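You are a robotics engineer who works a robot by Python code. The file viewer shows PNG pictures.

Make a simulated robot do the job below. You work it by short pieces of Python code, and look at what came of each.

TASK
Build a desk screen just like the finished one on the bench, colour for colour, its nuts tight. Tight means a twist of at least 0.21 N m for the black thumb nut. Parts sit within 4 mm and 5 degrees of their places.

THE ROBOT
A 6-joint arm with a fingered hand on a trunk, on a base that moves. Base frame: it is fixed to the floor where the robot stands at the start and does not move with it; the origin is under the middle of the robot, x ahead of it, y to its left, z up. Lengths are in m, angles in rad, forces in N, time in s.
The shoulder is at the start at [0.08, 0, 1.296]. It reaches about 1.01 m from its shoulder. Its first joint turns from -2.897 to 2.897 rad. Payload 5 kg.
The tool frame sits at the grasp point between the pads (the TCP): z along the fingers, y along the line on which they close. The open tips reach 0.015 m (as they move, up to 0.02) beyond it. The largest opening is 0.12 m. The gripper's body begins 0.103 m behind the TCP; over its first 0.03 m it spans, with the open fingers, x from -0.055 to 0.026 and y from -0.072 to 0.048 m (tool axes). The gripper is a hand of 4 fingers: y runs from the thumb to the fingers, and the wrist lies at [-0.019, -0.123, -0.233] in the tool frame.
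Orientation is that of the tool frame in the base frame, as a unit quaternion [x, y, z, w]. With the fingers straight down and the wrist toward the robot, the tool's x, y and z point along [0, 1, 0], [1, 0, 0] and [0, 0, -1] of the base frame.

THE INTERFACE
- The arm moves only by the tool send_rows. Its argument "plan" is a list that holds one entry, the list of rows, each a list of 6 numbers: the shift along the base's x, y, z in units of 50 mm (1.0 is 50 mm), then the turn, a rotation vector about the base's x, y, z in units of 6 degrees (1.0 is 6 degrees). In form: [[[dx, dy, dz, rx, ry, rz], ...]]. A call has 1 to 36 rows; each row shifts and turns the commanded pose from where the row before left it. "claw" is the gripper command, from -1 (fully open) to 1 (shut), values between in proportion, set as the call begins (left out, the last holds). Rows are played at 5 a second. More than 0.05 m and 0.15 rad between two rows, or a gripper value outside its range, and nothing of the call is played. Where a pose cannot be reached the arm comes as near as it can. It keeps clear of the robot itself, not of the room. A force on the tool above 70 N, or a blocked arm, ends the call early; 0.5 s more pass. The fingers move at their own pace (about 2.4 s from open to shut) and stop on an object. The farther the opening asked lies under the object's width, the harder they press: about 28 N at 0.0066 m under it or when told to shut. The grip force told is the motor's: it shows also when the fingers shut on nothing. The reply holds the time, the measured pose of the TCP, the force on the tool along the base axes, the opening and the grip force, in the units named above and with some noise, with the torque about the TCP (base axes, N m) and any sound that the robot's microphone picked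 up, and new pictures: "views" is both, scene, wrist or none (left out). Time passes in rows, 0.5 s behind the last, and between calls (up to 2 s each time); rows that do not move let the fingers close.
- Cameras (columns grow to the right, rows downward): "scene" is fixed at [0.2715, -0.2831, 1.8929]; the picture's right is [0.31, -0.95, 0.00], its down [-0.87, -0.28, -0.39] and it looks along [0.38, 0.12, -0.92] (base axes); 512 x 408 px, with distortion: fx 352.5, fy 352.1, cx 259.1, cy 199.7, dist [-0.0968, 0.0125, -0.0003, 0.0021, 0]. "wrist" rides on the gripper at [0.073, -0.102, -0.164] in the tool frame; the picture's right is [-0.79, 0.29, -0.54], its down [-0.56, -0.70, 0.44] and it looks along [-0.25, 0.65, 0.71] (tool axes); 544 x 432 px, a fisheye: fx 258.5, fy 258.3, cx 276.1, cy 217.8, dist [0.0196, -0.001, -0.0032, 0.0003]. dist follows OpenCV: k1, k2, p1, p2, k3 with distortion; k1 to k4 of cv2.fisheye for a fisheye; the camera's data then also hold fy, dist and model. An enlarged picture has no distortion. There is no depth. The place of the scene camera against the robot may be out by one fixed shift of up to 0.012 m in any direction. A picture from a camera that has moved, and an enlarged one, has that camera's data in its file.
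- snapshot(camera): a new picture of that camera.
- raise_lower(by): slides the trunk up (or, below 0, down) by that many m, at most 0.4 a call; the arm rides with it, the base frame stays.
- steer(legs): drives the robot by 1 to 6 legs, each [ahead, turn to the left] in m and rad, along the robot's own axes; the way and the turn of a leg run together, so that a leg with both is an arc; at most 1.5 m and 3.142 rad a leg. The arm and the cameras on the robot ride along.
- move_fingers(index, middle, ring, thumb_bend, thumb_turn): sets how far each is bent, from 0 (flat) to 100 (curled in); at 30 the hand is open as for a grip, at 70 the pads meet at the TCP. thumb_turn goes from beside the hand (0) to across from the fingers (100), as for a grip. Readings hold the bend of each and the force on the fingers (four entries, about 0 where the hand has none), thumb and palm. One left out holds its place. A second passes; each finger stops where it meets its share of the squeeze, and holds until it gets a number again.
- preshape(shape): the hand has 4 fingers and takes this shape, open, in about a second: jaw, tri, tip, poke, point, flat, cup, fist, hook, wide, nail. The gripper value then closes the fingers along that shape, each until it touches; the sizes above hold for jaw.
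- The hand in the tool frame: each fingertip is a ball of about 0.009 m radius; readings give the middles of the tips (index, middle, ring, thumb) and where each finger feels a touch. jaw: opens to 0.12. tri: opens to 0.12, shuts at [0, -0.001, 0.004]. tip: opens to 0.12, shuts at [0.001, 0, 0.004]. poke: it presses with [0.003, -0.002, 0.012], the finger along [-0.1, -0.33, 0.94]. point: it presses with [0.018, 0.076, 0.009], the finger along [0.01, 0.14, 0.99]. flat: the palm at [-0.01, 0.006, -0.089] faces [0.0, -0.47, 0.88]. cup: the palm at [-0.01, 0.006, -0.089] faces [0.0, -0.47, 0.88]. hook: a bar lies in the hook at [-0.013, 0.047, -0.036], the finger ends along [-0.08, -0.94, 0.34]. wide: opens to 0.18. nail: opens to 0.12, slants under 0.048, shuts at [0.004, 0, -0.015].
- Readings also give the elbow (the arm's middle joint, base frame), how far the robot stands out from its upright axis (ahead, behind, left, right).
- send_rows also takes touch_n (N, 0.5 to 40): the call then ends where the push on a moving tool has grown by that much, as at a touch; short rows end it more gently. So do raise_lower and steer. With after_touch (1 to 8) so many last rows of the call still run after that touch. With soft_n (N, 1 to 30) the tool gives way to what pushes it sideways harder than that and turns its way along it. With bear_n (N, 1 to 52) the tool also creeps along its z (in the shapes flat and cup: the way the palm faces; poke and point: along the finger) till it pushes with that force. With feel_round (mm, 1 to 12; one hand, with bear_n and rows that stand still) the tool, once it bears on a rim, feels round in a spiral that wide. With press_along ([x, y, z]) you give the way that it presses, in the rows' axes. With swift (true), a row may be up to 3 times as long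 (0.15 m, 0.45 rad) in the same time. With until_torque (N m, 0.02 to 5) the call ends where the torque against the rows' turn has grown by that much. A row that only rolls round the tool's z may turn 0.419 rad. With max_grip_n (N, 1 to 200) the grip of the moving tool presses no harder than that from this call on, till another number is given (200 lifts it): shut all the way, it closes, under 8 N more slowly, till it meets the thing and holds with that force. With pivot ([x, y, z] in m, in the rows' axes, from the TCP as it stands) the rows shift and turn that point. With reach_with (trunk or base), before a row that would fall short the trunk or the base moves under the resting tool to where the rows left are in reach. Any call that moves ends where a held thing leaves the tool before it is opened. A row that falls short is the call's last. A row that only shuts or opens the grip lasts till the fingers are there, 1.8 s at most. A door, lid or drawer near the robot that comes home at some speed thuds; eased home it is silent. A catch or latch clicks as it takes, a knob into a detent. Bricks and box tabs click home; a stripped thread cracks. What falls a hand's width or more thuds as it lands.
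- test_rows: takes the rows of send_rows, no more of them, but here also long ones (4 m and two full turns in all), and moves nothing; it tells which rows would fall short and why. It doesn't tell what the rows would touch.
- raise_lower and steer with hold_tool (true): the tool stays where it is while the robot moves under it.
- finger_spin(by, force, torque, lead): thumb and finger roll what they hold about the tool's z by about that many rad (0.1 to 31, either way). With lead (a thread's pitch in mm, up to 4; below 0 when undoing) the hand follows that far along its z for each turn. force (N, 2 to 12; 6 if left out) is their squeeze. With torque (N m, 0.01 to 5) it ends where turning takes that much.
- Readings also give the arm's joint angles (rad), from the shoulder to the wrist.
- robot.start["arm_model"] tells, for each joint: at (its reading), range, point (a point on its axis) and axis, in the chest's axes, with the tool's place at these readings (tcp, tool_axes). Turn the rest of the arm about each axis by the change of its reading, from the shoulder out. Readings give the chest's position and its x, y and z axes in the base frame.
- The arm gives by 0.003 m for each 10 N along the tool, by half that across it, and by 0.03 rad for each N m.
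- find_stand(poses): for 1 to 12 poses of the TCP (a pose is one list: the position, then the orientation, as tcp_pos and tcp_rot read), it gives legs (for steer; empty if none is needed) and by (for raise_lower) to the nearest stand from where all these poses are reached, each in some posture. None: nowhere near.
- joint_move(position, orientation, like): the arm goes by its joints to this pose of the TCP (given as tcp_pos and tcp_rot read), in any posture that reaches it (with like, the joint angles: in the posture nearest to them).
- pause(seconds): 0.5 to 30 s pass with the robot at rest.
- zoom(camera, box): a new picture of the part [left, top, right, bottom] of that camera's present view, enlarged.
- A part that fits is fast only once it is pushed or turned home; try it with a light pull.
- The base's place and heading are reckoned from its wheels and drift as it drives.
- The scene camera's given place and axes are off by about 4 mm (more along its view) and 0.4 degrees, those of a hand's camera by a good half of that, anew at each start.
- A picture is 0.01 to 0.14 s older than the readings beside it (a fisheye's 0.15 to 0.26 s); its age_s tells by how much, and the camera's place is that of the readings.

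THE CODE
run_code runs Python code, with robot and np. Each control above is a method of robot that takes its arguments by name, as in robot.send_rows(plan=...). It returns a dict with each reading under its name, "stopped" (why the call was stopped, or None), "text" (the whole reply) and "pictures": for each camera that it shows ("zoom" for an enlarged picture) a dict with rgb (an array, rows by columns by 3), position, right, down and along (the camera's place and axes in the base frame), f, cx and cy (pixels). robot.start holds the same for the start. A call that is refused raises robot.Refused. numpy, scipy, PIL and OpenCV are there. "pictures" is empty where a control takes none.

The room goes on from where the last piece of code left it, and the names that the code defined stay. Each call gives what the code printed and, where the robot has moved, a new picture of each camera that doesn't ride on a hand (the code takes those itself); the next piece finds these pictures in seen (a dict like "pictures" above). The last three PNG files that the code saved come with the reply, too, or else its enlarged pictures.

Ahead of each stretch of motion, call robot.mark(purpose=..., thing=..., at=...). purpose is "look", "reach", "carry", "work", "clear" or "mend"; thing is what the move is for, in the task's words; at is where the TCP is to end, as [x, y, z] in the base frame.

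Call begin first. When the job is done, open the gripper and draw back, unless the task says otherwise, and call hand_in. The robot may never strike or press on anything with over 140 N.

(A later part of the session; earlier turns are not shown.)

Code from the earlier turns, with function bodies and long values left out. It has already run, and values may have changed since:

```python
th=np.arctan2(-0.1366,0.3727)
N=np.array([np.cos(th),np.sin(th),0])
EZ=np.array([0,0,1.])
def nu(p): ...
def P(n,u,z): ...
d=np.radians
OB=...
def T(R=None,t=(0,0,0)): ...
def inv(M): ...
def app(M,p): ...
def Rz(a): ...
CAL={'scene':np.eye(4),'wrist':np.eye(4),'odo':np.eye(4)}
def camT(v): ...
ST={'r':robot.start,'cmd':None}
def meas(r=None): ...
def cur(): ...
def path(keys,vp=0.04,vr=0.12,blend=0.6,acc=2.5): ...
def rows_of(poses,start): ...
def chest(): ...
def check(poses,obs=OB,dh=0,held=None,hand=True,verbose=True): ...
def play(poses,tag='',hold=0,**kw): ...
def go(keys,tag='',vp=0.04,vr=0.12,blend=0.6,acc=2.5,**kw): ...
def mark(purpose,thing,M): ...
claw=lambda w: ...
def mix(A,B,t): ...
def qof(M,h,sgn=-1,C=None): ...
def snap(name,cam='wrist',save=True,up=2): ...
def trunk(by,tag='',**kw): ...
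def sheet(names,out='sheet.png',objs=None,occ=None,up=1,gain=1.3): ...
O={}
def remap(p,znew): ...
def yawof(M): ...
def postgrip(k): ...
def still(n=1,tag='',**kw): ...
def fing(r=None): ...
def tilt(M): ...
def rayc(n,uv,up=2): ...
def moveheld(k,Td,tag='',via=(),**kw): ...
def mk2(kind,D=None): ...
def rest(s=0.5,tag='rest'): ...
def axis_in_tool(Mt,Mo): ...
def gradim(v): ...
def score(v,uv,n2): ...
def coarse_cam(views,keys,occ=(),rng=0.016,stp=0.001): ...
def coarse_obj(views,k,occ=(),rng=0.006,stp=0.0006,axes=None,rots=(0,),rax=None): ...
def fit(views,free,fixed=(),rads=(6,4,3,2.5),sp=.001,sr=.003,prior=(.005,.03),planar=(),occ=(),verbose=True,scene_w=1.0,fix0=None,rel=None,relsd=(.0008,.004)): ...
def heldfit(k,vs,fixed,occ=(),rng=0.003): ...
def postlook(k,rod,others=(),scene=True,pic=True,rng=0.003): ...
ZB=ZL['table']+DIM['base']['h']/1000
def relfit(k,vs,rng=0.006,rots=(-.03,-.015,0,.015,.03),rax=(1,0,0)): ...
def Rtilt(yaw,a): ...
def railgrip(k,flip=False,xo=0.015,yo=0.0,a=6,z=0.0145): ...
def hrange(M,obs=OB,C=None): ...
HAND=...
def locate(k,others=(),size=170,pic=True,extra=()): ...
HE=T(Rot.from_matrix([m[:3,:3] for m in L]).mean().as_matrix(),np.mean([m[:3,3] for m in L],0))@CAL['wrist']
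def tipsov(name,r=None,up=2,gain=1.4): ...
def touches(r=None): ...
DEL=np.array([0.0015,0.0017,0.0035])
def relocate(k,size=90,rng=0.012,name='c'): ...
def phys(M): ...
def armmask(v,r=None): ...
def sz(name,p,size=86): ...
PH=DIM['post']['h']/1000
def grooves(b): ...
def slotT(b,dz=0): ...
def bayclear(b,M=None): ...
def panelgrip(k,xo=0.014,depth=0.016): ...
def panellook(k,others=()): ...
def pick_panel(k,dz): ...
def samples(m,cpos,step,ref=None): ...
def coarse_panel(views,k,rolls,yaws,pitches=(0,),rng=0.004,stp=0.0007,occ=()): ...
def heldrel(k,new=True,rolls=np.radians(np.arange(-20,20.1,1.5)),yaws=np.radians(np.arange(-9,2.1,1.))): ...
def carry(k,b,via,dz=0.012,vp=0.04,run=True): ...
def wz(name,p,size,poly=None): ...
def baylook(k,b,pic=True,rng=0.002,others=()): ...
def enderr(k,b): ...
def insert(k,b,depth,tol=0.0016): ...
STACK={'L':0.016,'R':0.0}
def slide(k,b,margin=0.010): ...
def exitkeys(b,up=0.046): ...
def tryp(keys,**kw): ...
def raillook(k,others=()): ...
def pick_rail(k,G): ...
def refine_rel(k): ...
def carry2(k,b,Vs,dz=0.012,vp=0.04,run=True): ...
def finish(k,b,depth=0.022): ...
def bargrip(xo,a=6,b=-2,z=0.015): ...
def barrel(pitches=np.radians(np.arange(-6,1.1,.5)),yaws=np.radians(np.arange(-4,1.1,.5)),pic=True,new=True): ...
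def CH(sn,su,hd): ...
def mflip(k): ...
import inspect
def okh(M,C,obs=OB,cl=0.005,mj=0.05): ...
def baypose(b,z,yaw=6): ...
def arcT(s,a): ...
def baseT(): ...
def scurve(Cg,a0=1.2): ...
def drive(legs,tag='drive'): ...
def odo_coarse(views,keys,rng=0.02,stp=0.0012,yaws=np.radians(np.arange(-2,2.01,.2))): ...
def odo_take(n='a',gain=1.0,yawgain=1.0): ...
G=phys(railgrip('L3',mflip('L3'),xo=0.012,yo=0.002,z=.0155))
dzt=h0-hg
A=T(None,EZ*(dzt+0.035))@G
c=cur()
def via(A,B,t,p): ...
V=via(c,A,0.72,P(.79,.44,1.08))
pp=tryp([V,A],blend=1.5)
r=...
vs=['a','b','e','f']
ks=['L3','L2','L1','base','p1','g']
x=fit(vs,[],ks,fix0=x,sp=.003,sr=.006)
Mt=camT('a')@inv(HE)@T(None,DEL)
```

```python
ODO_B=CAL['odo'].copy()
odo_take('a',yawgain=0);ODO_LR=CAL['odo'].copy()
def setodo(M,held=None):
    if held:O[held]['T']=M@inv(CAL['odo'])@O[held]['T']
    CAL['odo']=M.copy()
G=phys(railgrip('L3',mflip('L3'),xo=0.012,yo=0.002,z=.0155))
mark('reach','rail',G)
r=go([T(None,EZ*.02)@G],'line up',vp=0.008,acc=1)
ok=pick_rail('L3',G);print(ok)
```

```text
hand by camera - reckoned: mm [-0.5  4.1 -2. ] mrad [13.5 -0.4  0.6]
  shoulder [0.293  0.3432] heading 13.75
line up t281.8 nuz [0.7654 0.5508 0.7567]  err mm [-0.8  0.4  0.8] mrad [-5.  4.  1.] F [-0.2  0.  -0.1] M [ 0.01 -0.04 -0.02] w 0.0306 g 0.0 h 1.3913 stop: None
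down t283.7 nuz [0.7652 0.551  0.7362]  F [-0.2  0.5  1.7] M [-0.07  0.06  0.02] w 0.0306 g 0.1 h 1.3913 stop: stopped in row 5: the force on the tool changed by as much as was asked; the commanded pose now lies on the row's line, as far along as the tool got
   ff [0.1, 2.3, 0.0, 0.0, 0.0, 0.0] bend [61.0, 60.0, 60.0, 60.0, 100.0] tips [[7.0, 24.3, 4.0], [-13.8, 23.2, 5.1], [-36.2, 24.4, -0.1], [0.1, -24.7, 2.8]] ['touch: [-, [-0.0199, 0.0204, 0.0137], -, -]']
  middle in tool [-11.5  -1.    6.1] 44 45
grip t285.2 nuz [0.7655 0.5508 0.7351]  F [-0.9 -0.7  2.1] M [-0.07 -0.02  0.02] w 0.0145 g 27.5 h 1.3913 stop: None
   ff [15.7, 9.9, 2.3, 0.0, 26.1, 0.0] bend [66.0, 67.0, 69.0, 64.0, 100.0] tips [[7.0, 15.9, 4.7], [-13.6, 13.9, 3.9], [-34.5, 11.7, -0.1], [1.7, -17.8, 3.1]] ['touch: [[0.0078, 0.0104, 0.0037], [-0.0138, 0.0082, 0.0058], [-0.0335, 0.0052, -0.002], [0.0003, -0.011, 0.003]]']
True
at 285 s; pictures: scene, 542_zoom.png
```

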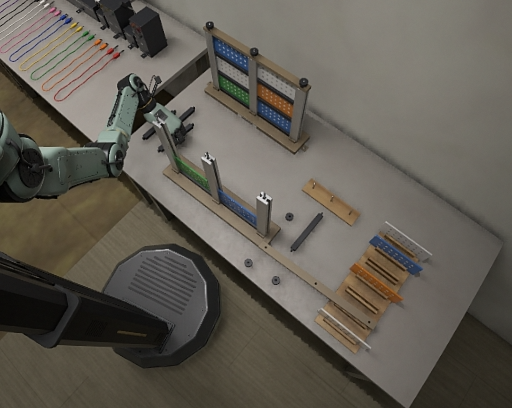

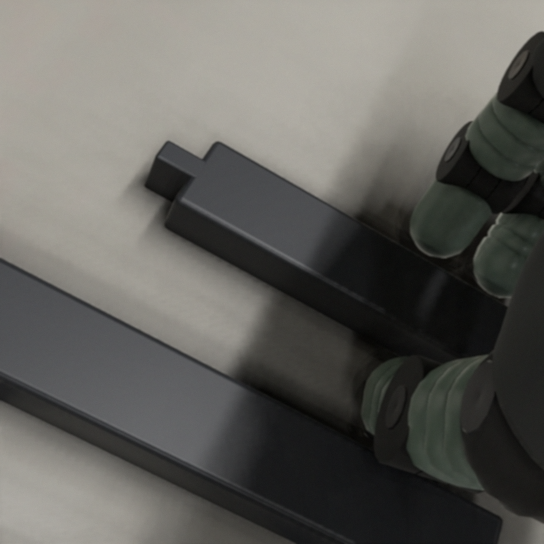

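```python
k='L3';mark('carry','rail',slotT('L',STACK['L']-PH+0.0155))
r=trunk(0.14,'lift');fing()
heldrel(k,rolls=np.radians([-3,0,3]));refine_rel(k)
setodo(ODO_B,k)
def OV(n,u,z,yaw): return T(Rz(th+d(yaw)),P(n,u,z))
Vs=[OV(.76,.51,1.05,-50),OV(.705,.37,1.085,-8)]
carry2(k,'L',Vs,run=False)
```

```text
lift t287.5 nuz [0.7655 0.5509 0.875 ]  F [ 0.1 -0.3 -0.7] M [ 0.    0.   -0.03] w 0.0123 g 28.1 h 1.5294 stop: None
   ff [15.8, 9.3, 2.0, 0.0, 27.2, 0.1] bend [65.0, 67.0, 69.0, 64.0, 100.0] tips [[7.0, 15.9, 4.7], [-13.7, 12.9, 4.7], [-34.5, 11.7, -0.1], [1.7, -17.8, 3.1]] ['touch: [[0.0079, 0.0094, 0.0047], [-0.0131, 0.0072, 0.0048], [-0.0333, 0.0039, 0.0], [0.001, -0.0116, 0.0027]]']
  fix [ 0.7  0.8  1.8  0.1 -0.1 -0.5] d [ -0.3  -1.7   1.3   3.8 -18.5   9.2] sd [0.6 0.3 0.8 3.3 9.3 2.3]
   a/L3:32/36 b/L3:22/27 c/L3:56/70
  [0.7567 0.5537 0.8568] yaw -99.5 tilt [-0.44 -1.75] in tool [-11.4  -4.5   4.6] [   -2.5    58.5   215.3  2385.2 -1239.4  1031.1]
  fix [ 0.9  0.7  1.8  0.4  0.3 -0.6] d [ 0.2 -0.1  0.3 -0.  -2.3  0.1] sd [0.6 0.3 0.8 3.3 9.2 2.3]
   a/L3:32/36 b/L3:21/27 c/L3:57/70
  [0.7565 0.5535 0.857 ] yaw -99.5 tilt [-0.42 -1.62] [   -2.5    58.5   215.3  2386.9 -1240.1  1029.3]
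18 rows; clear {'h:rL': (2, 16), 'h:rM': (5, 17), 'h:pL': (12, 17), 'h:pM': (12, 17), 'mast': (23, 17)} max dq [0.12 0.08 0.   0.15 0.15 0.06 0.17] q6 -1.86 -1.51 end q [ 0.41 -0.24  0.    2.4   0.26 -1.51 -0.19]
at 288 s; pictures: scene, sheet.png
```

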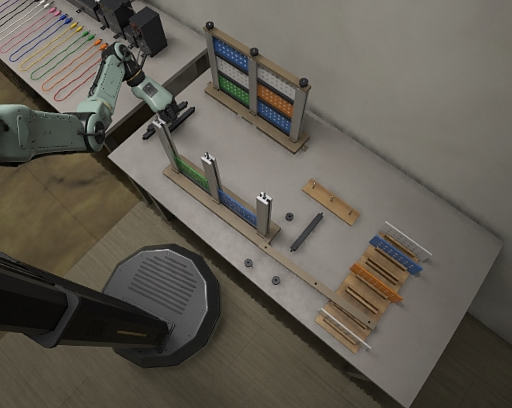

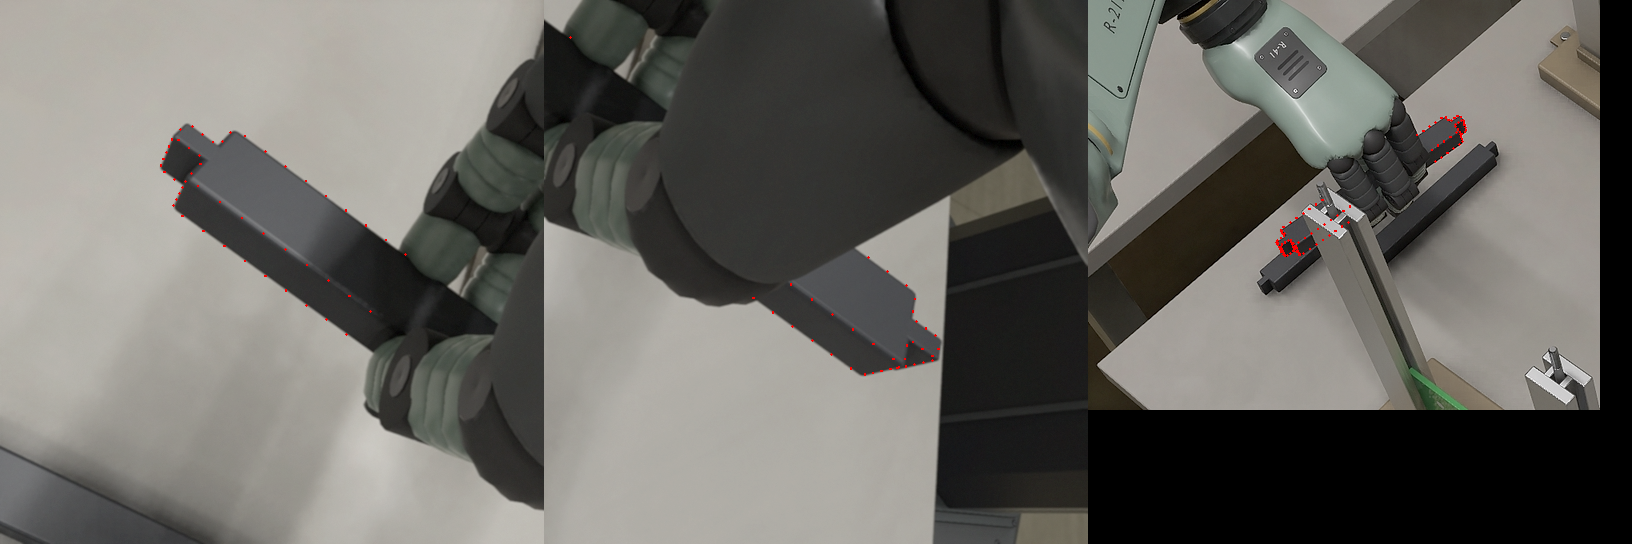

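```python
Vs=[OV(.76,.51,1.05,-50),OV(.705,.385,1.085,-12)]
if carry2(k,'L',Vs,dz=0.040):
    S=baylook(k,'L');print((nu((camT('a')@inv(HE))[:3,3]-cur()[:3,3])*1000).round(1))
```

```text
17 rows; clear {'h:rL': (9, 16), 'h:rM': (10, 16), 'h:pL': (12, 6), 'h:pM': (40, 16), 'mast': (39, 16)} max dq [0.14 0.06 0.   0.16 0.16 0.04 0.19] q6 -1.86 -1.61 end q [ 0.41 -0.2   0.    2.46  0.26 -1.61 -0.16]
over bay t291.6 nuz [0.6587 0.3534 1.0823]  err mm [-1.4 -0.1 -0.2] mrad [ 0.  6. -2.] F [-0.9 -0.1 -0.6] M [0.03 0.01 0.02] w 0.0119 g 28.9 h 1.5295 stop: None
  fix [-0. -0.  0. -0. -0.  0.] d [-0. -0. -0. -0. -0.  0.  0. -0.  0. -0. -0.  0.] sd [0.3 0.2 0.6 5.5 7.9 3.2 0.1 0.1 2.8 0.1 0.1 4.9]
   a/L3:3/29 a/p1:49/128 b/L3:20/37 b/p1:133/214 b/p2:15/21 b/base:11/51 b2/L3:8/23 b2/p2:57/136 b2/base:9/44 b2/p3:15/85 c/L3:40/51 c/p1:123/158 c/p2:113/127 c/base:57/64 d/L3:40/51 d/p1:76/88 d/p2:1/3
  ends (across, along, up) L [-0.6  1.6 41.5] R [-0.1  1.6 41.2] roll 0.2 gap 175.6 posts [([0.6606, 0.4449], 0.0), ([0.6582, 0.2434], 0.5)]
  rel [   -3.3    58.1   215.4  2383.5 -1251.6  1031.8]
[0.4 0.7 1.2]
at 292 s; pictures: scene, sheet.png
```

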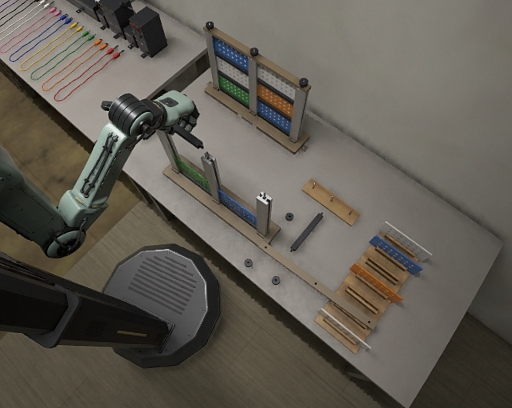

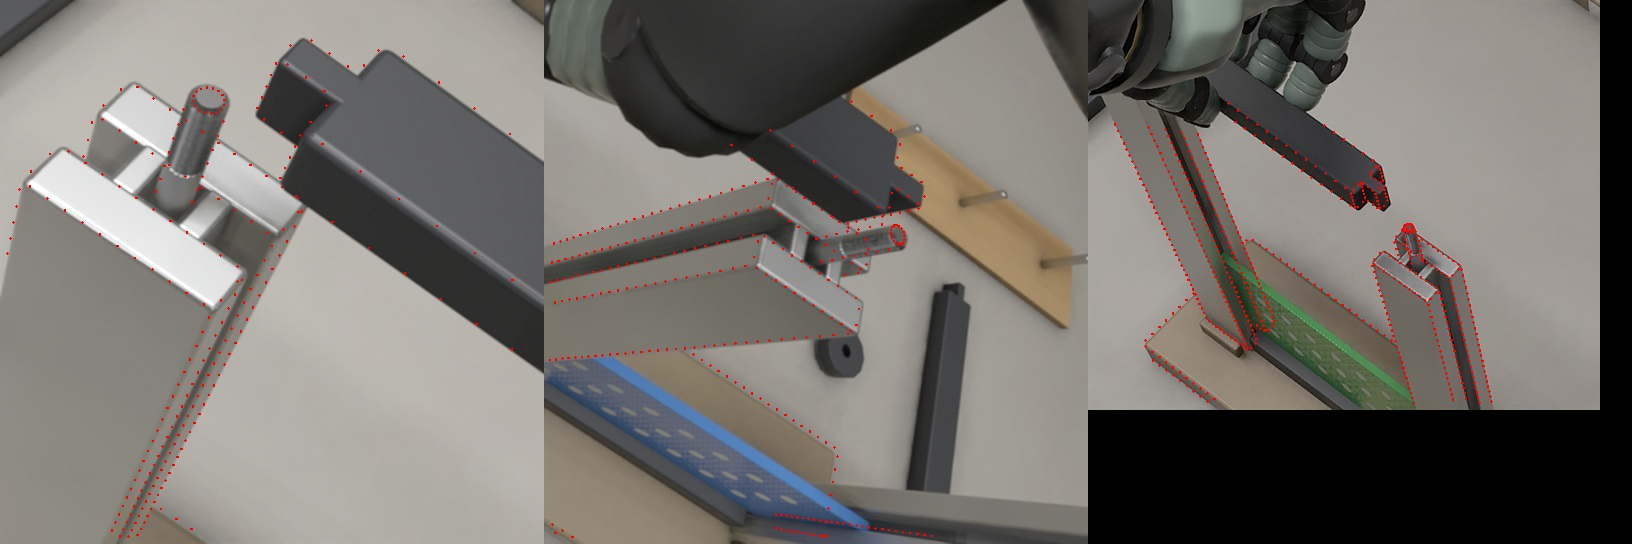

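```python
src=inspect.getsource(fit).replace("if fix0 is not None:x[:6]=fix0","if fix0 is not None:x[:6]=np.round(fix0,7)")
src=src.replace("s=least_squares(f,x,x_scale=1e-3,max_nfev=20);x=s.x","x0=x.copy();s=least_squares(lambda y:f(x0+y),np.zeros_like(x0),x_scale=1e-3,max_nfev=25);x=x0+s.x")
FIT_SRC=src;exec(src)
S=baylook(k,'L');print((nu((camT('a')@inv(HE))[:3,3]-cur()[:3,3])*1000).round(1))
```

```text
fix [-2.   0.8  1.6  1.   4.5 -2.6] d [ 0.8  0.1 -2.7  0.4 -5.6  4.7 -0.3 -0.7  3.7  0.2  0.2 -8.8] sd [0.2 0.1 0.3 3.5 5.  2.1 0.1 0.1 2.3 0.1 0.1 3.3]
   a/L3:28/29 a/p1:87/127 b/L3:36/37 b/p1:175/215 b/p2:15/19 b/base:47/51 b2/L3:20/23 b2/p2:98/136 b2/base:28/43 b2/p3:44/81 c/L3:46/52 c/p1:126/160 c/p2:113/127 c/base:57/64 d/L3:46/51 d/p1:76/89 d/p2:2/3
  ends (across, along, up) L [ 0.1  2.  38.8] R [ 0.8  2.  38.5] roll -0.1 gap 174.7 posts [([0.6602, 0.4443], 0.2), ([0.6585, 0.2435], -0.0)]
  rel [   -3.4    58.4   216.2  2387.  -1257.5  1034.6]
[ 0.9  1.  -0.7]
at 292 s; pictures: sheet.png
```

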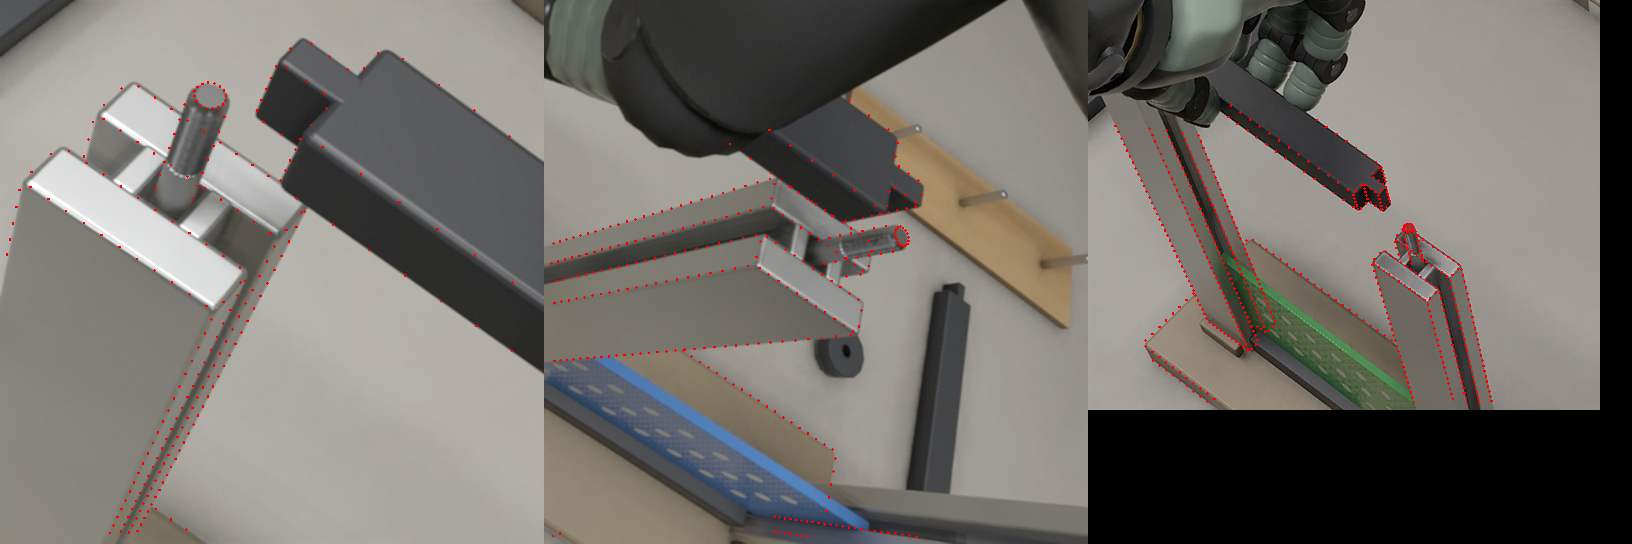

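```python
ok=finish(k,'L');print(STACK)
```

```text
align t293.7 nuz [0.6597 0.3518 1.0462]  err mm [ 0.   0.2 -1.2] mrad [3. 4. 2.] F [ 0.   0.9 -0.5] M [ 0.   -0.01  0.03] w 0.0119 g 28.0 h 1.5295 stop: None
  ends (across, along, up) L [0.8 0.3 2.9] R [1.1 0.3 2.4] roll -0.1 gap 174.7 posts [([0.6602, 0.4442], 0.3), ([0.6584, 0.2435], -0.0)]
  rel [   -3.6    58.5   216.4  2389.7 -1255.   1033.9]
enter t295.2 nuz [0.659  0.3517 1.0237]  err mm [0.3 0.3 1. ] mrad [5. 3. 5.] F [ 1.5  0.  -0.7] M [-0.02  0.03  0.03] w 0.0119 g 27.7 h 1.5295 stop: None
   ff [15.9, 8.3, 5.0, 0.0, 28.9, 0.1] bend [66.0, 68.0, 70.0, 64.0, 100.0] tips [[7.0, 14.9, 4.8], [-13.7, 12.9, 4.7], [-35.7, 9.8, 0.0], [1.1, -18.7, 3.4]] ['touch: [[0.0082, 0.0084, 0.0044], [-0.0136, 0.0065, 0.0044], [-0.0346, 0.0043, -0.0004], [-0.0008, -0.0123, 0.0026]]']
  hand clear (np.float64(15.1), np.float64(41.8))
slide t297.6 nuz [0.6592 0.3505 0.8615]  err mm [ 0.5 -0.9  0. ] mrad [ 5.  3. -4.] F [ 0.4  0.9 -0.8] M [ 0.03 -0.01  0.08] w 0.0119 g 27.6 h 1.3716 stop: None
seat t298.4 nuz [0.6589 0.3516 0.8588]  err mm [ 0.2  0.3 12.3] mrad [ 3.  2. -2.] F [ 0.5  0.3 -0.1] M [-0.04 -0.01  0.1 ] w 0.0119 g 27.7 h 1.3716 stop: None
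    ["out of reach, approached as far as the arm can: row 3 (row 3: the arm would meet the robot's body; short by 0.003 m and 0.0 rad)"]
  above its place by -5.0 mm
done False
{'L': 0.096, 'R': 0.096}
at 298 s; pictures: scene, none.png, sheet.png
```

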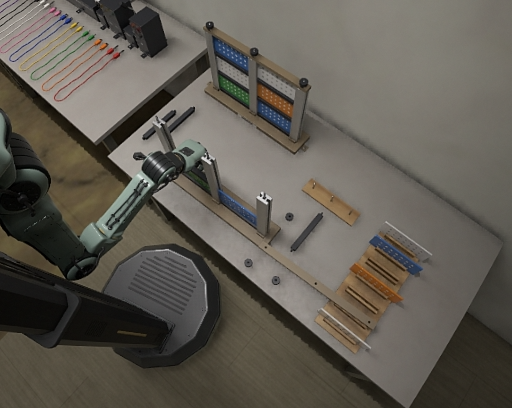

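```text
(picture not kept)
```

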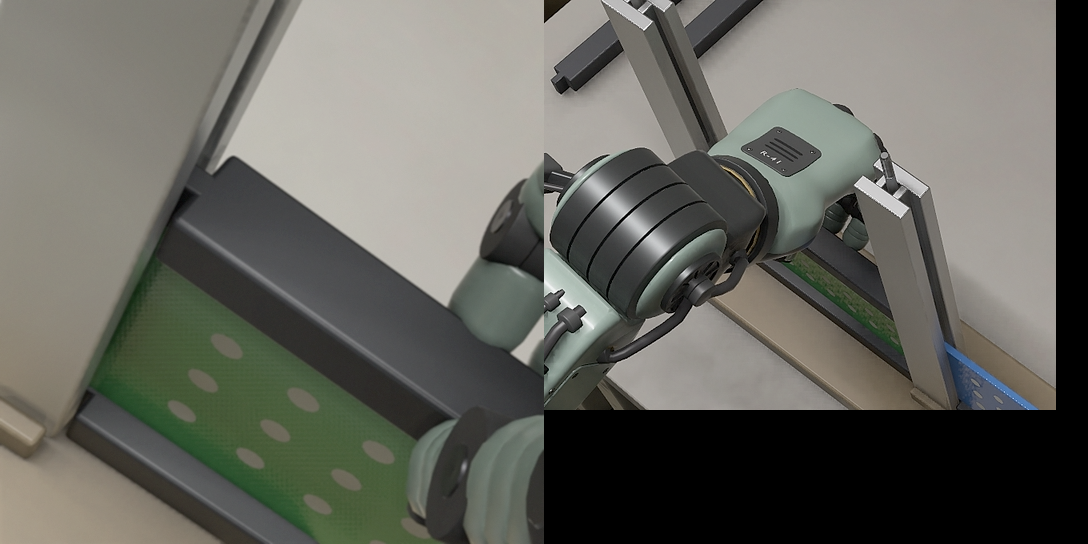

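```python
ST['cmd']=None;z0=cur()[2,3]
print('model mast clearance',check([cur()]))
r=trunk(-0.013,'seat',touch_n=4);fing();print('went',(z0-cur()[2,3])*1000, r['text'].split('\n')[-1])
```

```text
1 rows; clear {'rM': (39, 0), 'h:rM': (43, 0), 'h:pL': (50, 0), 'pM': (21, 0), 'h:pM': (26, 0), 'h:panL': (24, 0), 'mast': (8, 0)} max dq  q6 -1.4 -1.4 end q [ 0.41 -0.28  0.    2.31  0.25 -1.4  -0.22]
model mast clearance [[ 0.4148 -0.2841  0.      2.3128  0.2536 -1.3959 -0.2184]]
seat t299.6 nuz [0.6589 0.3512 0.8527]  F [ 1.4  1.1 -0.2] M [0.05 0.01 0.04] w 0.0119 g 28.3 h 1.3638 stop: the force on the tool changed by as much as was asked; the commanded pose is now the measured one
   ff [15.8, 8.3, 5.2, 0.0, 28.6, 0.0] bend [67.0, 68.0, 70.0, 64.0, 100.0] tips [[6.7, 15.2, 4.4], [-14.4, 13.0, 4.5], [-35.7, 9.8, 0.0], [1.4, -19.1, 2.6]] ['touch: [[0.0075, 0.0086, 0.0034], [-0.0127, 0.0061, 0.0037], [-0.0352, 0.0041, 0.0005], [0.0005, -0.0114, 0.0026]]']
went 6.099999999999994 stopped: the force on the tool changed by as much as was asked; the commanded pose is now the measured one
at 300 s; pictures: scene
```

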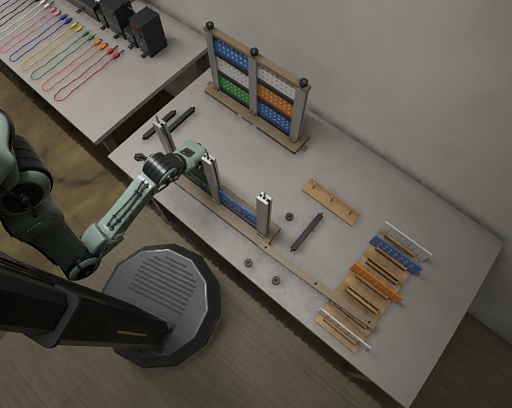

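```python
O['L3']['T']=slotT('L',STACK['L']-PH);STACK['L']+=0.016
def setstack():
    for b,kk,(u0,u1) in(('L','panL',(.26,.425)),('R','panR',(.06,.225))):OB[kk]=([.649,u0,.7],[.669,u1,ZB+STACK[b]+.001])
setstack()
G=panelgrip('w2');print(okh(G,chest()),[(h,qof(G,h).round(2)) for h in(1.12,1.16,1.19,1.21)])
h0=ST['r']['chest position'][2];ht=1.515;hg=1.19
c=T(None,EZ*(ht-h0))@cur();A=T(None,EZ*(ht-hg+.045))@G
V1=T(None,EZ*(1.10-c[2,3]))@c;V2=via(c,A,.4,P(.62,.15,1.125))
pp=path([c,V1,V2,A],blend=0.8);check(pp,dh=ht-h0)
print([nu(M[:3,3]).round(3).tolist() for M in pp[:9]])
check([G],dh=hg-h0)
```

```text
(np.float64(1.12), np.float64(1.2)) [(1.12, array([ 1.62,  1.03,  0.  ,  0.9 ,  0.64, -1.73, -1.17])), (1.16, array([ 1.62,  1.  ,  0.  ,  0.85,  0.63, -1.66, -1.22])), (1.19, array([ 1.62,  0.98,  0.  ,  0.8 ,  0.63, -1.6 , -1.27])), (1.21, array([ 1.62,  0.98,  0.  ,  0.75,  0.63, -1.56, -1.3 ]))]
row 8 joint limit [ 1.1421  0.1009  0.      2.3729  0.616  -2.005  -0.5316]
row 9 joint limit [ 1.2205  0.1621  0.      2.3041  0.6481 -2.0241 -0.5808]
row 10 joint limit [ 1.2873  0.2249  0.      2.2261  0.6709 -2.0342 -0.629 ]
row 11 joint limit [ 1.3445  0.289   0.      2.1402  0.6856 -2.0363 -0.6771]
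row 12 joint limit [ 1.3937  0.3543  0.      2.0467  0.6933 -2.0309 -0.7259]
row 13 joint limit [ 1.4363  0.4209  0.      1.9454  0.6952 -2.0183 -0.776 ]
row 14 joint limit [ 1.4733  0.4894  0.      1.8358  0.6925 -1.9986 -0.8276]
22 rows; clear {'h:rM': (38, 4), 'h:rR': (59, 9), 'h:pL': (54, 0), 'h:pM': (50, 0), 'mast': (12, 0)} max dq [0.14 0.1  0.   0.19 0.07 0.14 0.08] q6 -2.04 -1.43 end q [ 1.62  1.01  0.    0.87  0.63 -1.69 -1.2 ]
[[0.659, 0.351, 1.014], [0.659, 0.351, 1.039], [0.658, 0.345, 1.078], [0.652, 0.317, 1.102], [0.645, 0.279, 1.109], [0.638, 0.241, 1.114], [0.63, 0.203, 1.118], [0.623, 0.164, 1.123], [0.617, 0.126, 1.127]]
1 rows; clear {'h:rack': (-11, 0), 'h:bar': (38, 0)} max dq  q6 -1.6 -1.6 end q [ 1.62  0.98  0.    0.8   0.63 -1.6  -1.27]
at 300 s; pictures: none, as the robot has not moved
```

```python
ht=1.53;hg=1.215
c=T(None,EZ*(ht-h0))@cur();A=T(None,EZ*(ht-hg+.04))@G
V1=T(None,EZ*(1.102-c[2,3]))@c;V2=via(c,A,.6,P(.585,-.08,1.10))
pp=path([c,V1,V2,A],blend=0.8);check(pp,dh=ht-h0)
print([nu(M[:3,3]).round(3).tolist() for M in pp[:22:2]])
```

```text
22 rows; clear {'h:rM': (32, 4), 'h:rR': (30, 9), 'h:pL': (54, 0), 'h:pM': (50, 0), 'mast': (12, 0)} max dq [0.14 0.1  0.   0.18 0.07 0.14 0.09] q6 -1.93 -1.43 end q [ 1.62  0.99  0.    0.82  0.63 -1.63 -1.24]
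[[0.659, 0.351, 1.029], [0.657, 0.339, 1.089], [0.644, 0.265, 1.102], [0.631, 0.189, 1.101], [0.618, 0.114, 1.101], [0.605, 0.038, 1.101], [0.592, -0.038, 1.1], [0.581, -0.114, 1.107], [0.57, -0.189, 1.122], [0.56, -0.263, 1.137], [0.552, -0.325, 1.15]]
at 300 s; pictures: none, as the robot has not moved
```

```python
mark('clear','rail',c)
r=still(1,'open',claw=claw(0.033));fing()
r=trunk(ht-h0,'up')
if not r['stopped']:
    mark('reach','white panel',G)
    pp=tryp([V1,V2,A],blend=0.8)
    if pp:
        r=play(pp,'over w2')
        if not r['stopped']:
            r=trunk(hg-ht,'down');rest();panellook('w2',['bar']);print((nu((camT('a')@inv(HE))[:3,3]-cur()[:3,3])*1000).round(1))
```

```text
open t301.1 nuz [0.6587 0.3512 0.8525]  F [-0.3  0.3 -0.2] M [-0.02  0.03  0.  ] w 0.033 g 0.1 h 1.3637 stop: None
   ff [0.1, 0.0, 0.0, 0.0, 0.0, 0.0] bend [59.0, 59.0, 59.0, 59.0, 100.0] tips [[7.6, 26.1, 5.1], [-13.8, 26.1, 5.1], [-36.2, 25.9, -0.2], [0.3, -27.2, 4.1]] []
up t303.7 nuz [0.6598 0.3506 1.0183]  F [ 0.7 -0.1  0.6] M [-0.    0.01 -0.02] w 0.0331 g 0.1 h 1.5301 stop: None
22 rows; clear {'h:rM': (32, 4), 'h:rR': (30, 9), 'h:pL': (55, 0), 'h:pM': (50, 0), 'mast': (13, 0)} max dq [0.14 0.1  0.   0.18 0.07 0.14 0.09] q6 -1.93 -1.43 end q [ 1.62  0.99  0.    0.82  0.63 -1.63 -1.25]
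over w2 t308.7 nuz [ 0.5505 -0.3342  1.1511]  err mm [-0.2  0.1 -0.3] mrad [-0.  3.  4.] F [0.1 0.8 0.3] M [-0.01 -0.    0.02] w 0.0331 g 0.0 h 1.5301 stop: None
down t313.0 nuz [ 0.5501 -0.3336  0.8381]  err mm [-0.7  0.7  1.7] mrad [-2.  1.  4.] F [-0.1 -0.8 -0.6] M [0.02 0.02 0.01] w 0.0331 g 0.1 h 1.2153 stop: None
rest t313.5 nuz [ 0.5499 -0.3336  0.8378]  err mm [-0.8  0.7  1.4] mrad [-2.  1.  4.] F [ 0.6 -0.1 -0.3] M [-0.03 -0.   -0.02] w 0.0331 g 0.0 h 1.2153 stop: None
  fix [ 0.9  1.4  0.  -0.   3.1 -1.4] d [-0.1  0.1  1.8 -0.2  4.   2.9] sd [0.2 0.2 0.5 3.3 2.6 2.8]
   a/w2:102/123 a/bar:53/61 c/w2:69/81
  moved [-0.3  0.1  1.8 -0.2  4.   2.9] top middle in tool [-13.3   1.6  28.2]
[-1.7 -0.4  0.9]
at 314 s; pictures: scene, sheet.png
```

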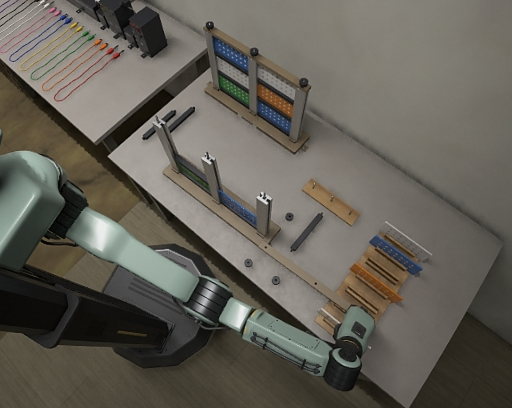

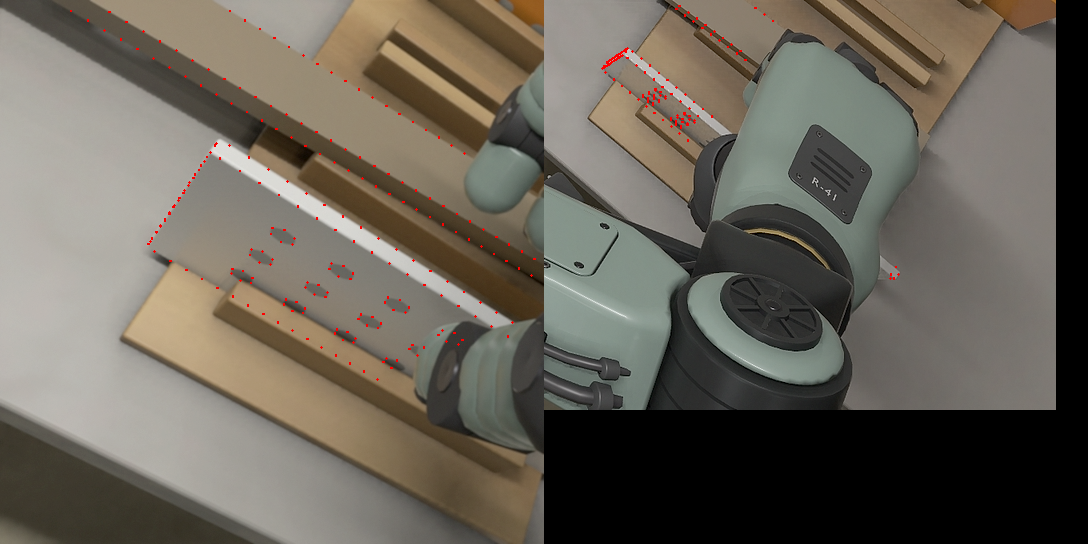

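```python
k='w2';ok=pick_panel(k,0.040);print(ok)
if ok:
    mark('carry','white panel',slotT('L',STACK['L']-PH+0.072))
    h0=ST['r']['chest position'][2];r=trunk(1.557-h0,'lift');fing()
    heldrel(k)
```

```text
down t315.6 nuz [ 0.5501 -0.3335  0.796 ]  err mm [-0.6  0.8 -0.4] mrad [-0.  3.  4.] F [-0.6  0.2 -0.4] M [ 0.02 -0.   -0.02] w 0.0331 g 0.1 h 1.2153 stop: None
  fix [ 1.6  1.6 -0.5 -1.9  2.7 -1.8] d [] sd []
   a/w2:76/120
  top middle in tool [-13.4   1.3 -11.8]
grip t317.6 nuz [ 0.5505 -0.3338  0.796 ]  err mm [-0.2  0.5 -0.4] mrad [-2.  1.  6.] F [ 1.3 -0.4 -0.5] M [-0.08 -0.04  0.13] w 0.0 g 27.5 h 1.2153 stop: None
   ff [13.5, 9.8, 3.5, 0.0, 26.1, 0.0] bend [70.0, 70.0, 70.0, 70.0, 100.0] tips [[8.9, 8.0, 4.6], [-13.4, 8.2, 5.0], [-34.8, 7.8, 0.4], [1.0, -10.6, 3.0]] ['touch: [[0.0099, 0.002, 0.0049], [-0.0148, 0.0024, 0.0055], [-0.0353, 0.0008, -0.0001], [0.0003, -0.0028, 0.0022]]']
True
lift t322.6 nuz [ 0.5496 -0.3342  1.1355]  err mm [-1.1  0.1 -2.6] mrad [-0.  3.  4.] F [ 1.2  0.5 -1.4] M [ 0.02 -0.02  0.  ] w 0.0 g 27.8 h 1.554 stop: None
   ff [16.1, 8.9, 1.0, 0.0, 25.8, 0.0] bend [70.0, 71.0, 71.0, 70.0, 100.0] tips [[6.6, 9.9, 4.5], [-13.1, 5.2, 3.7], [-35.3, 4.3, -0.9], [0.7, -9.9, 3.5]] ['touch: [[0.0068, 0.003, 0.0038], [-0.0125, 0.0004, 0.0042], [-0.0338, -0.0033, -0.0015], [-0.0002, -0.0036, 0.0038]]']
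  fix [ 0.1  0.2  0.5 -0.2  0.6 -0.2] d [ -1.2  -1.4   1.6  12.  -16.8   9.4] sd [0.4 0.2 0.9 3.5 2.8 3.3]
   a/w2:90/106 b/w2:80/93 c/w2:30/86
  [ 0.5484 -0.3463  1.0648] yaw -10.3 tilt [ 0.24 -0.81] in tool [-14.1  -4.    3.8] [  -31.5    83.    255.5  2489.  -1201.   1109.2]
at 323 s; pictures: scene, sheet.png
```

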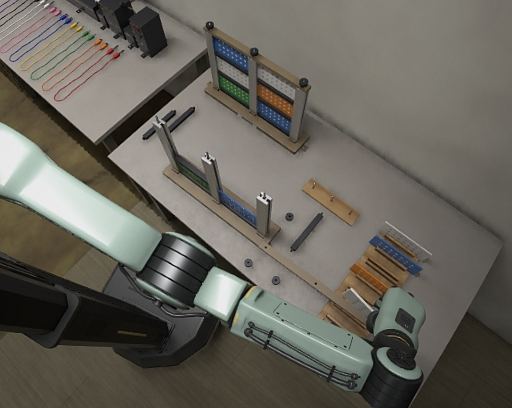

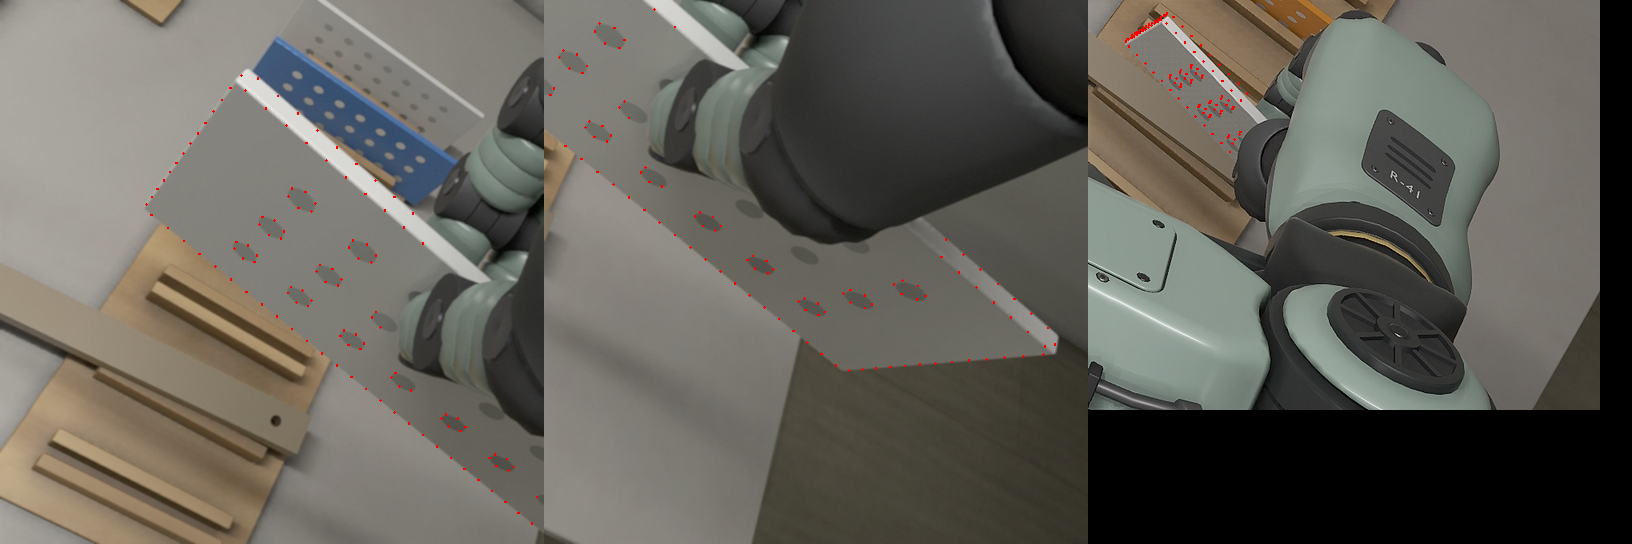

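```python
for Vs in ([OV(.60,.05,1.04,-3),OV(.615,.335,1.042,0)],[OV(.70,-.13,1.045,-3),OV(.705,.33,1.045,0)],[OV(.61,.05,1.045,-3),OV(.63,.31,1.065,0)]):
    carry2(k,'L',Vs,run=False)
```

```text
row 17 joint limit [ 0.5393 -0.2728  0.      2.5671  0.2494 -1.6826 -0.3345]
row 18 joint limit [ 0.367  -0.2563  0.      2.5498  0.1495 -1.6567 -0.2095]
21 rows; clear {'h:rL': (8, 20), 'h:rM': (9, 19), 'h:rR': (47, 11), 'h:pL': (12, 20), 'h:pM': (12, 20), 'h:pR': (44, 13), 'mast': (16, 17)} max dq [0.17 0.11 0.   0.2  0.1  0.07 0.12] q6 -1.91 -1.59 end q [ 0.3  -0.18  0.    2.48  0.1  -1.65 -0.15]
22 rows; clear {'h:rL': (8, 21), 'h:rM': (8, 20), 'h:rR': (39, 12), 'h:pL': (12, 21), 'h:pM': (12, 21), 'h:pR': (35, 11), 'mast': (44, 21)} max dq [0.12 0.08 0.   0.15 0.07 0.04 0.08] q6 -1.79 -1.58 end q [ 0.3  -0.18  0.    2.48  0.1  -1.65 -0.15]
row 16 joint limit [ 0.5815 -0.1778  0.      2.5658  0.2787 -1.7811 -0.3401]
row 17 joint limit [ 0.4129 -0.1887  0.      2.5457  0.178  -1.7247 -0.2321]
20 rows; clear {'h:rL': (8, 19), 'h:rM': (4, 18), 'h:rR': (40, 12), 'h:pL': (12, 19), 'h:pM': (12, 19), 'h:pR': (40, 11), 'mast': (43, 17)} max dq [0.17 0.11 0.   0.21 0.1  0.07 0.11] q6 -1.9 -1.59 end q [ 0.3  -0.18  0.    2.48  0.1  -1.65 -0.15]
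at 323 s; pictures: scene
```

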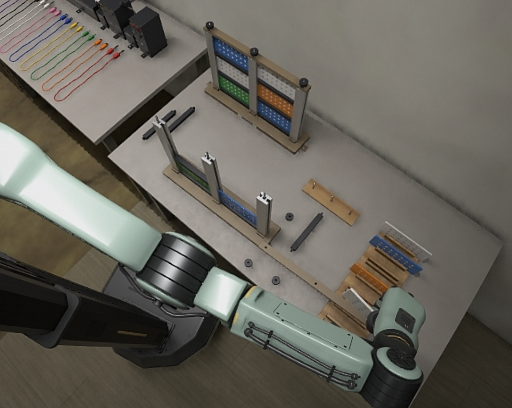

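```python
Vs=[OV(.685,-.12,1.055,-3),OV(.70,.335,1.055,0)]
if carry2(k,'L',Vs):
    S=baylook(k,'L');fing()
```

```text
21 rows; clear {'h:rL': (8, 20), 'h:rM': (9, 19), 'h:rR': (27, 13), 'h:pL': (12, 20), 'h:pM': (12, 20), 'h:pR': (35, 11), 'mast': (44, 20)} max dq [0.13 0.09 0.   0.17 0.07 0.05 0.09] q6 -1.82 -1.58 end q [ 0.3  -0.18  0.    2.48  0.1  -1.65 -0.15]
over bay t327.6 nuz [0.6585 0.3581 1.1097]  err mm [-0.7  1.1  0.1] mrad [1. 2. 6.] F [ 0.2 -0.6 -1. ] M [ 0.06  0.02 -0.03] w 0.0 g 28.3 h 1.5549 stop: None
  fix [-4.2 -1.1  1.2 -0.9  7.5 -1.6] d [ -1.    1.6  -0.3 -10.3  -4.6  -5.6  -0.4  -0.6  11.8  -0.   -0.3   0.5] sd [0.1 0.1 0.2 2.  1.2 1.2 0.1 0.1 2.4 0.1 0.1 3.2]
   a/w2:29/43 a/p1:93/168 a/base:21/33 b/w2:103/113 b/p1:162/208 b/p2:101/148 b/base:55/74 b2/w2:39/65 b2/p2:82/112 b2/base:31/47 b2/p3:80/125 c/w2:126/127 c/p1:134/194 c/p2:106/126 c/base:54/63 d/w2:126/126 d/p1:96/125 d/p2:3/3
  ends (across, along, up) L [ 1.   2.7 12.3] R [-0.7  2.7 12.7] roll -0.3 gap 174.5 posts [([0.6598, 0.4436], 0.9), ([0.6584, 0.2432], -0.0)]
  rel [  -30.8    83.    253.9  2493.7 -1187.6  1105.3]
   ff [15.8, 8.9, 0.7, 0.1, 25.6, 0.0] bend [70.0, 71.0, 71.0, 70.0, 100.0] tips [[6.6, 9.9, 4.5], [-14.0, 6.1, 3.6], [-35.3, 4.3, -0.9], [0.3, -10.2, 2.7]] ['touch: [[0.0065, 0.0034, 0.0037], [-0.013, 0.0002, 0.0033], [-0.0342, -0.0026, -0.0009], [-0.0012, -0.0026, 0.0042]]']
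at 328 s; pictures: scene, sheet.png
```

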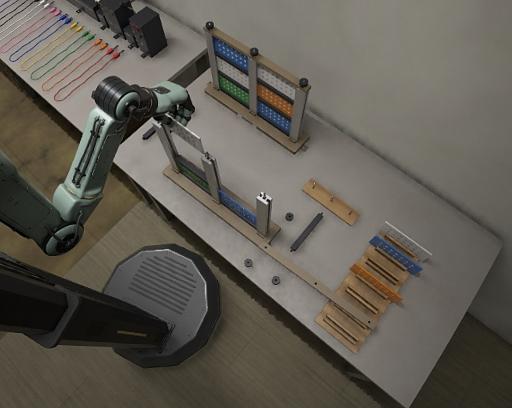

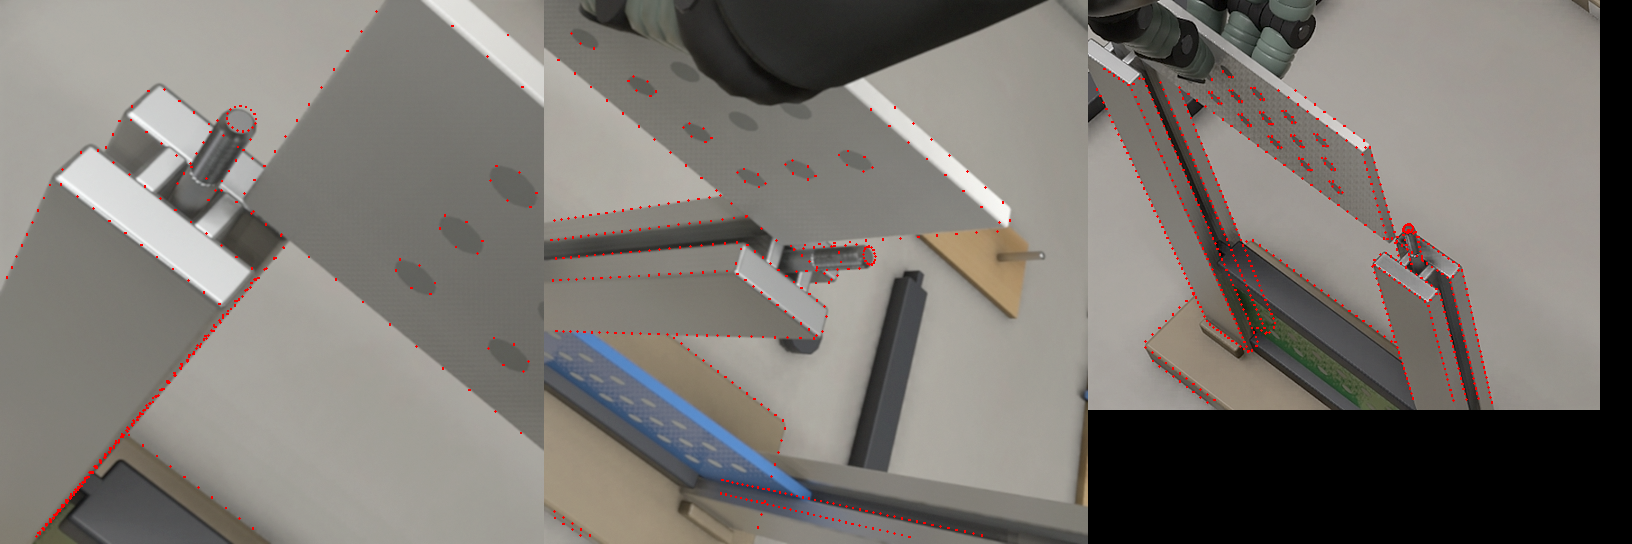

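```python
def slide(k,b,margin=0.008):
    dz=O[k]['T'][2,3]-(ZB+STACK[b])
    if dz>margin+.004:
        r=trunk(-(dz-margin),'slide');O[k]['T'][2,3]-=dz-margin
        if r['stopped'] or np.linalg.norm(r['wrist_force'])>6:fing();return False
    else:margin=dz
    z0=(CAL['odo']@meas())[2,3];c=cur();tg=T(None,-EZ*(margin+.005))@c
    if robot.test_rows(plan=[rows_of([T(None,-EZ*.01)@tg],c)])['text'].startswith('every'): r=go([tg],'seat',vp=0.004,acc=1,touch_n=4)
    else: r=trunk(-(margin+.005),'seat',touch_n=4)
    left=margin-(z0-(CAL['odo']@meas())[2,3]);print('  above its place by %.1f mm'%(left*1000))
    if not r['stopped'] or abs(left)>0.004:return False
    O[k]['T']=slotT(b,STACK[b]-PH);STACK[b]+=0.016 if O[k]['kind']=='rail' else 0.080;setstack();return True
ok=finish(k,'L',0.025);print(STACK)
```

```text
align t328.8 nuz [0.659  0.3545 1.0996]  err mm [-0.3  0.4 -1. ] mrad [ 0. -2.  2.] F [ 0.1  0.4 -0.5] M [ 0.04 -0.02  0.03] w 0.0 g 28.4 h 1.5549 stop: None
  ends (across, along, up) L [-0.5 -1.1  3. ] R [ 0.5 -1.1  3.1] roll 0.1 gap 174.9 posts [([0.6602, 0.4441], 0.3), ([0.6584, 0.2432], 0.0)]
  rel [  -30.9    83.1   255.   2487.1 -1199.9  1110.2]
enter t330.5 nuz [0.6591 0.3555 1.0724]  err mm [-0.2  0.4 -0.2] mrad [-1.  2. -1.] F [ 0.2 -0.2 -1.8] M [ 0.08 -0.   -0.02] w 0.0 g 28.4 h 1.5563 stop: None
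   ff [15.8, 9.8, 0.5, 0.1, 26.1, 0.1] bend [70.0, 71.0, 71.0, 70.0, 100.0] tips [[6.6, 9.9, 4.5], [-14.0, 6.1, 3.6], [-35.6, 3.7, -0.9], [0.3, -10.2, 2.7]] ['touch: [[0.007, 0.0031, 0.0037], [-0.0124, -0.0002, 0.0042], [-0.0345, -0.0031, -0.0006], [-0.0012, -0.0024, 0.003]]']
  hand clear (np.float64(32.8), np.float64(35.9))
slide t332.8 nuz [0.6589 0.3556 0.9285]  err mm [-0.5  0.4  0.1] mrad [-2.  0. -1.] F [-0.3  0.2  0.1] M [0.03 0.02 0.  ] w 0.0 g 28.3 h 1.414 stop: None
seat t334.4 nuz [0.6601 0.3554 0.9208]  F [ 1.6 -0.   0.6] M [ 0.02 -0.02  0.  ] w 0.0 g 27.9 h 1.414 stop: stopped in row 5: the force on the tool changed by as much as was asked; the commanded pose now lies on the row's line, as far along as the tool got
  above its place by 0.3 mm
done True
{'L': 0.192, 'R': 0.096}
at 334 s; pictures: scene, none.png, sheet.png
```

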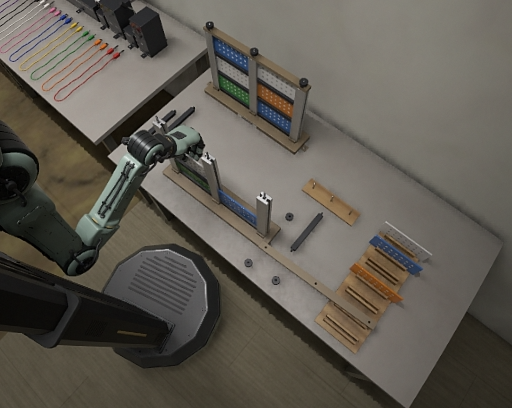

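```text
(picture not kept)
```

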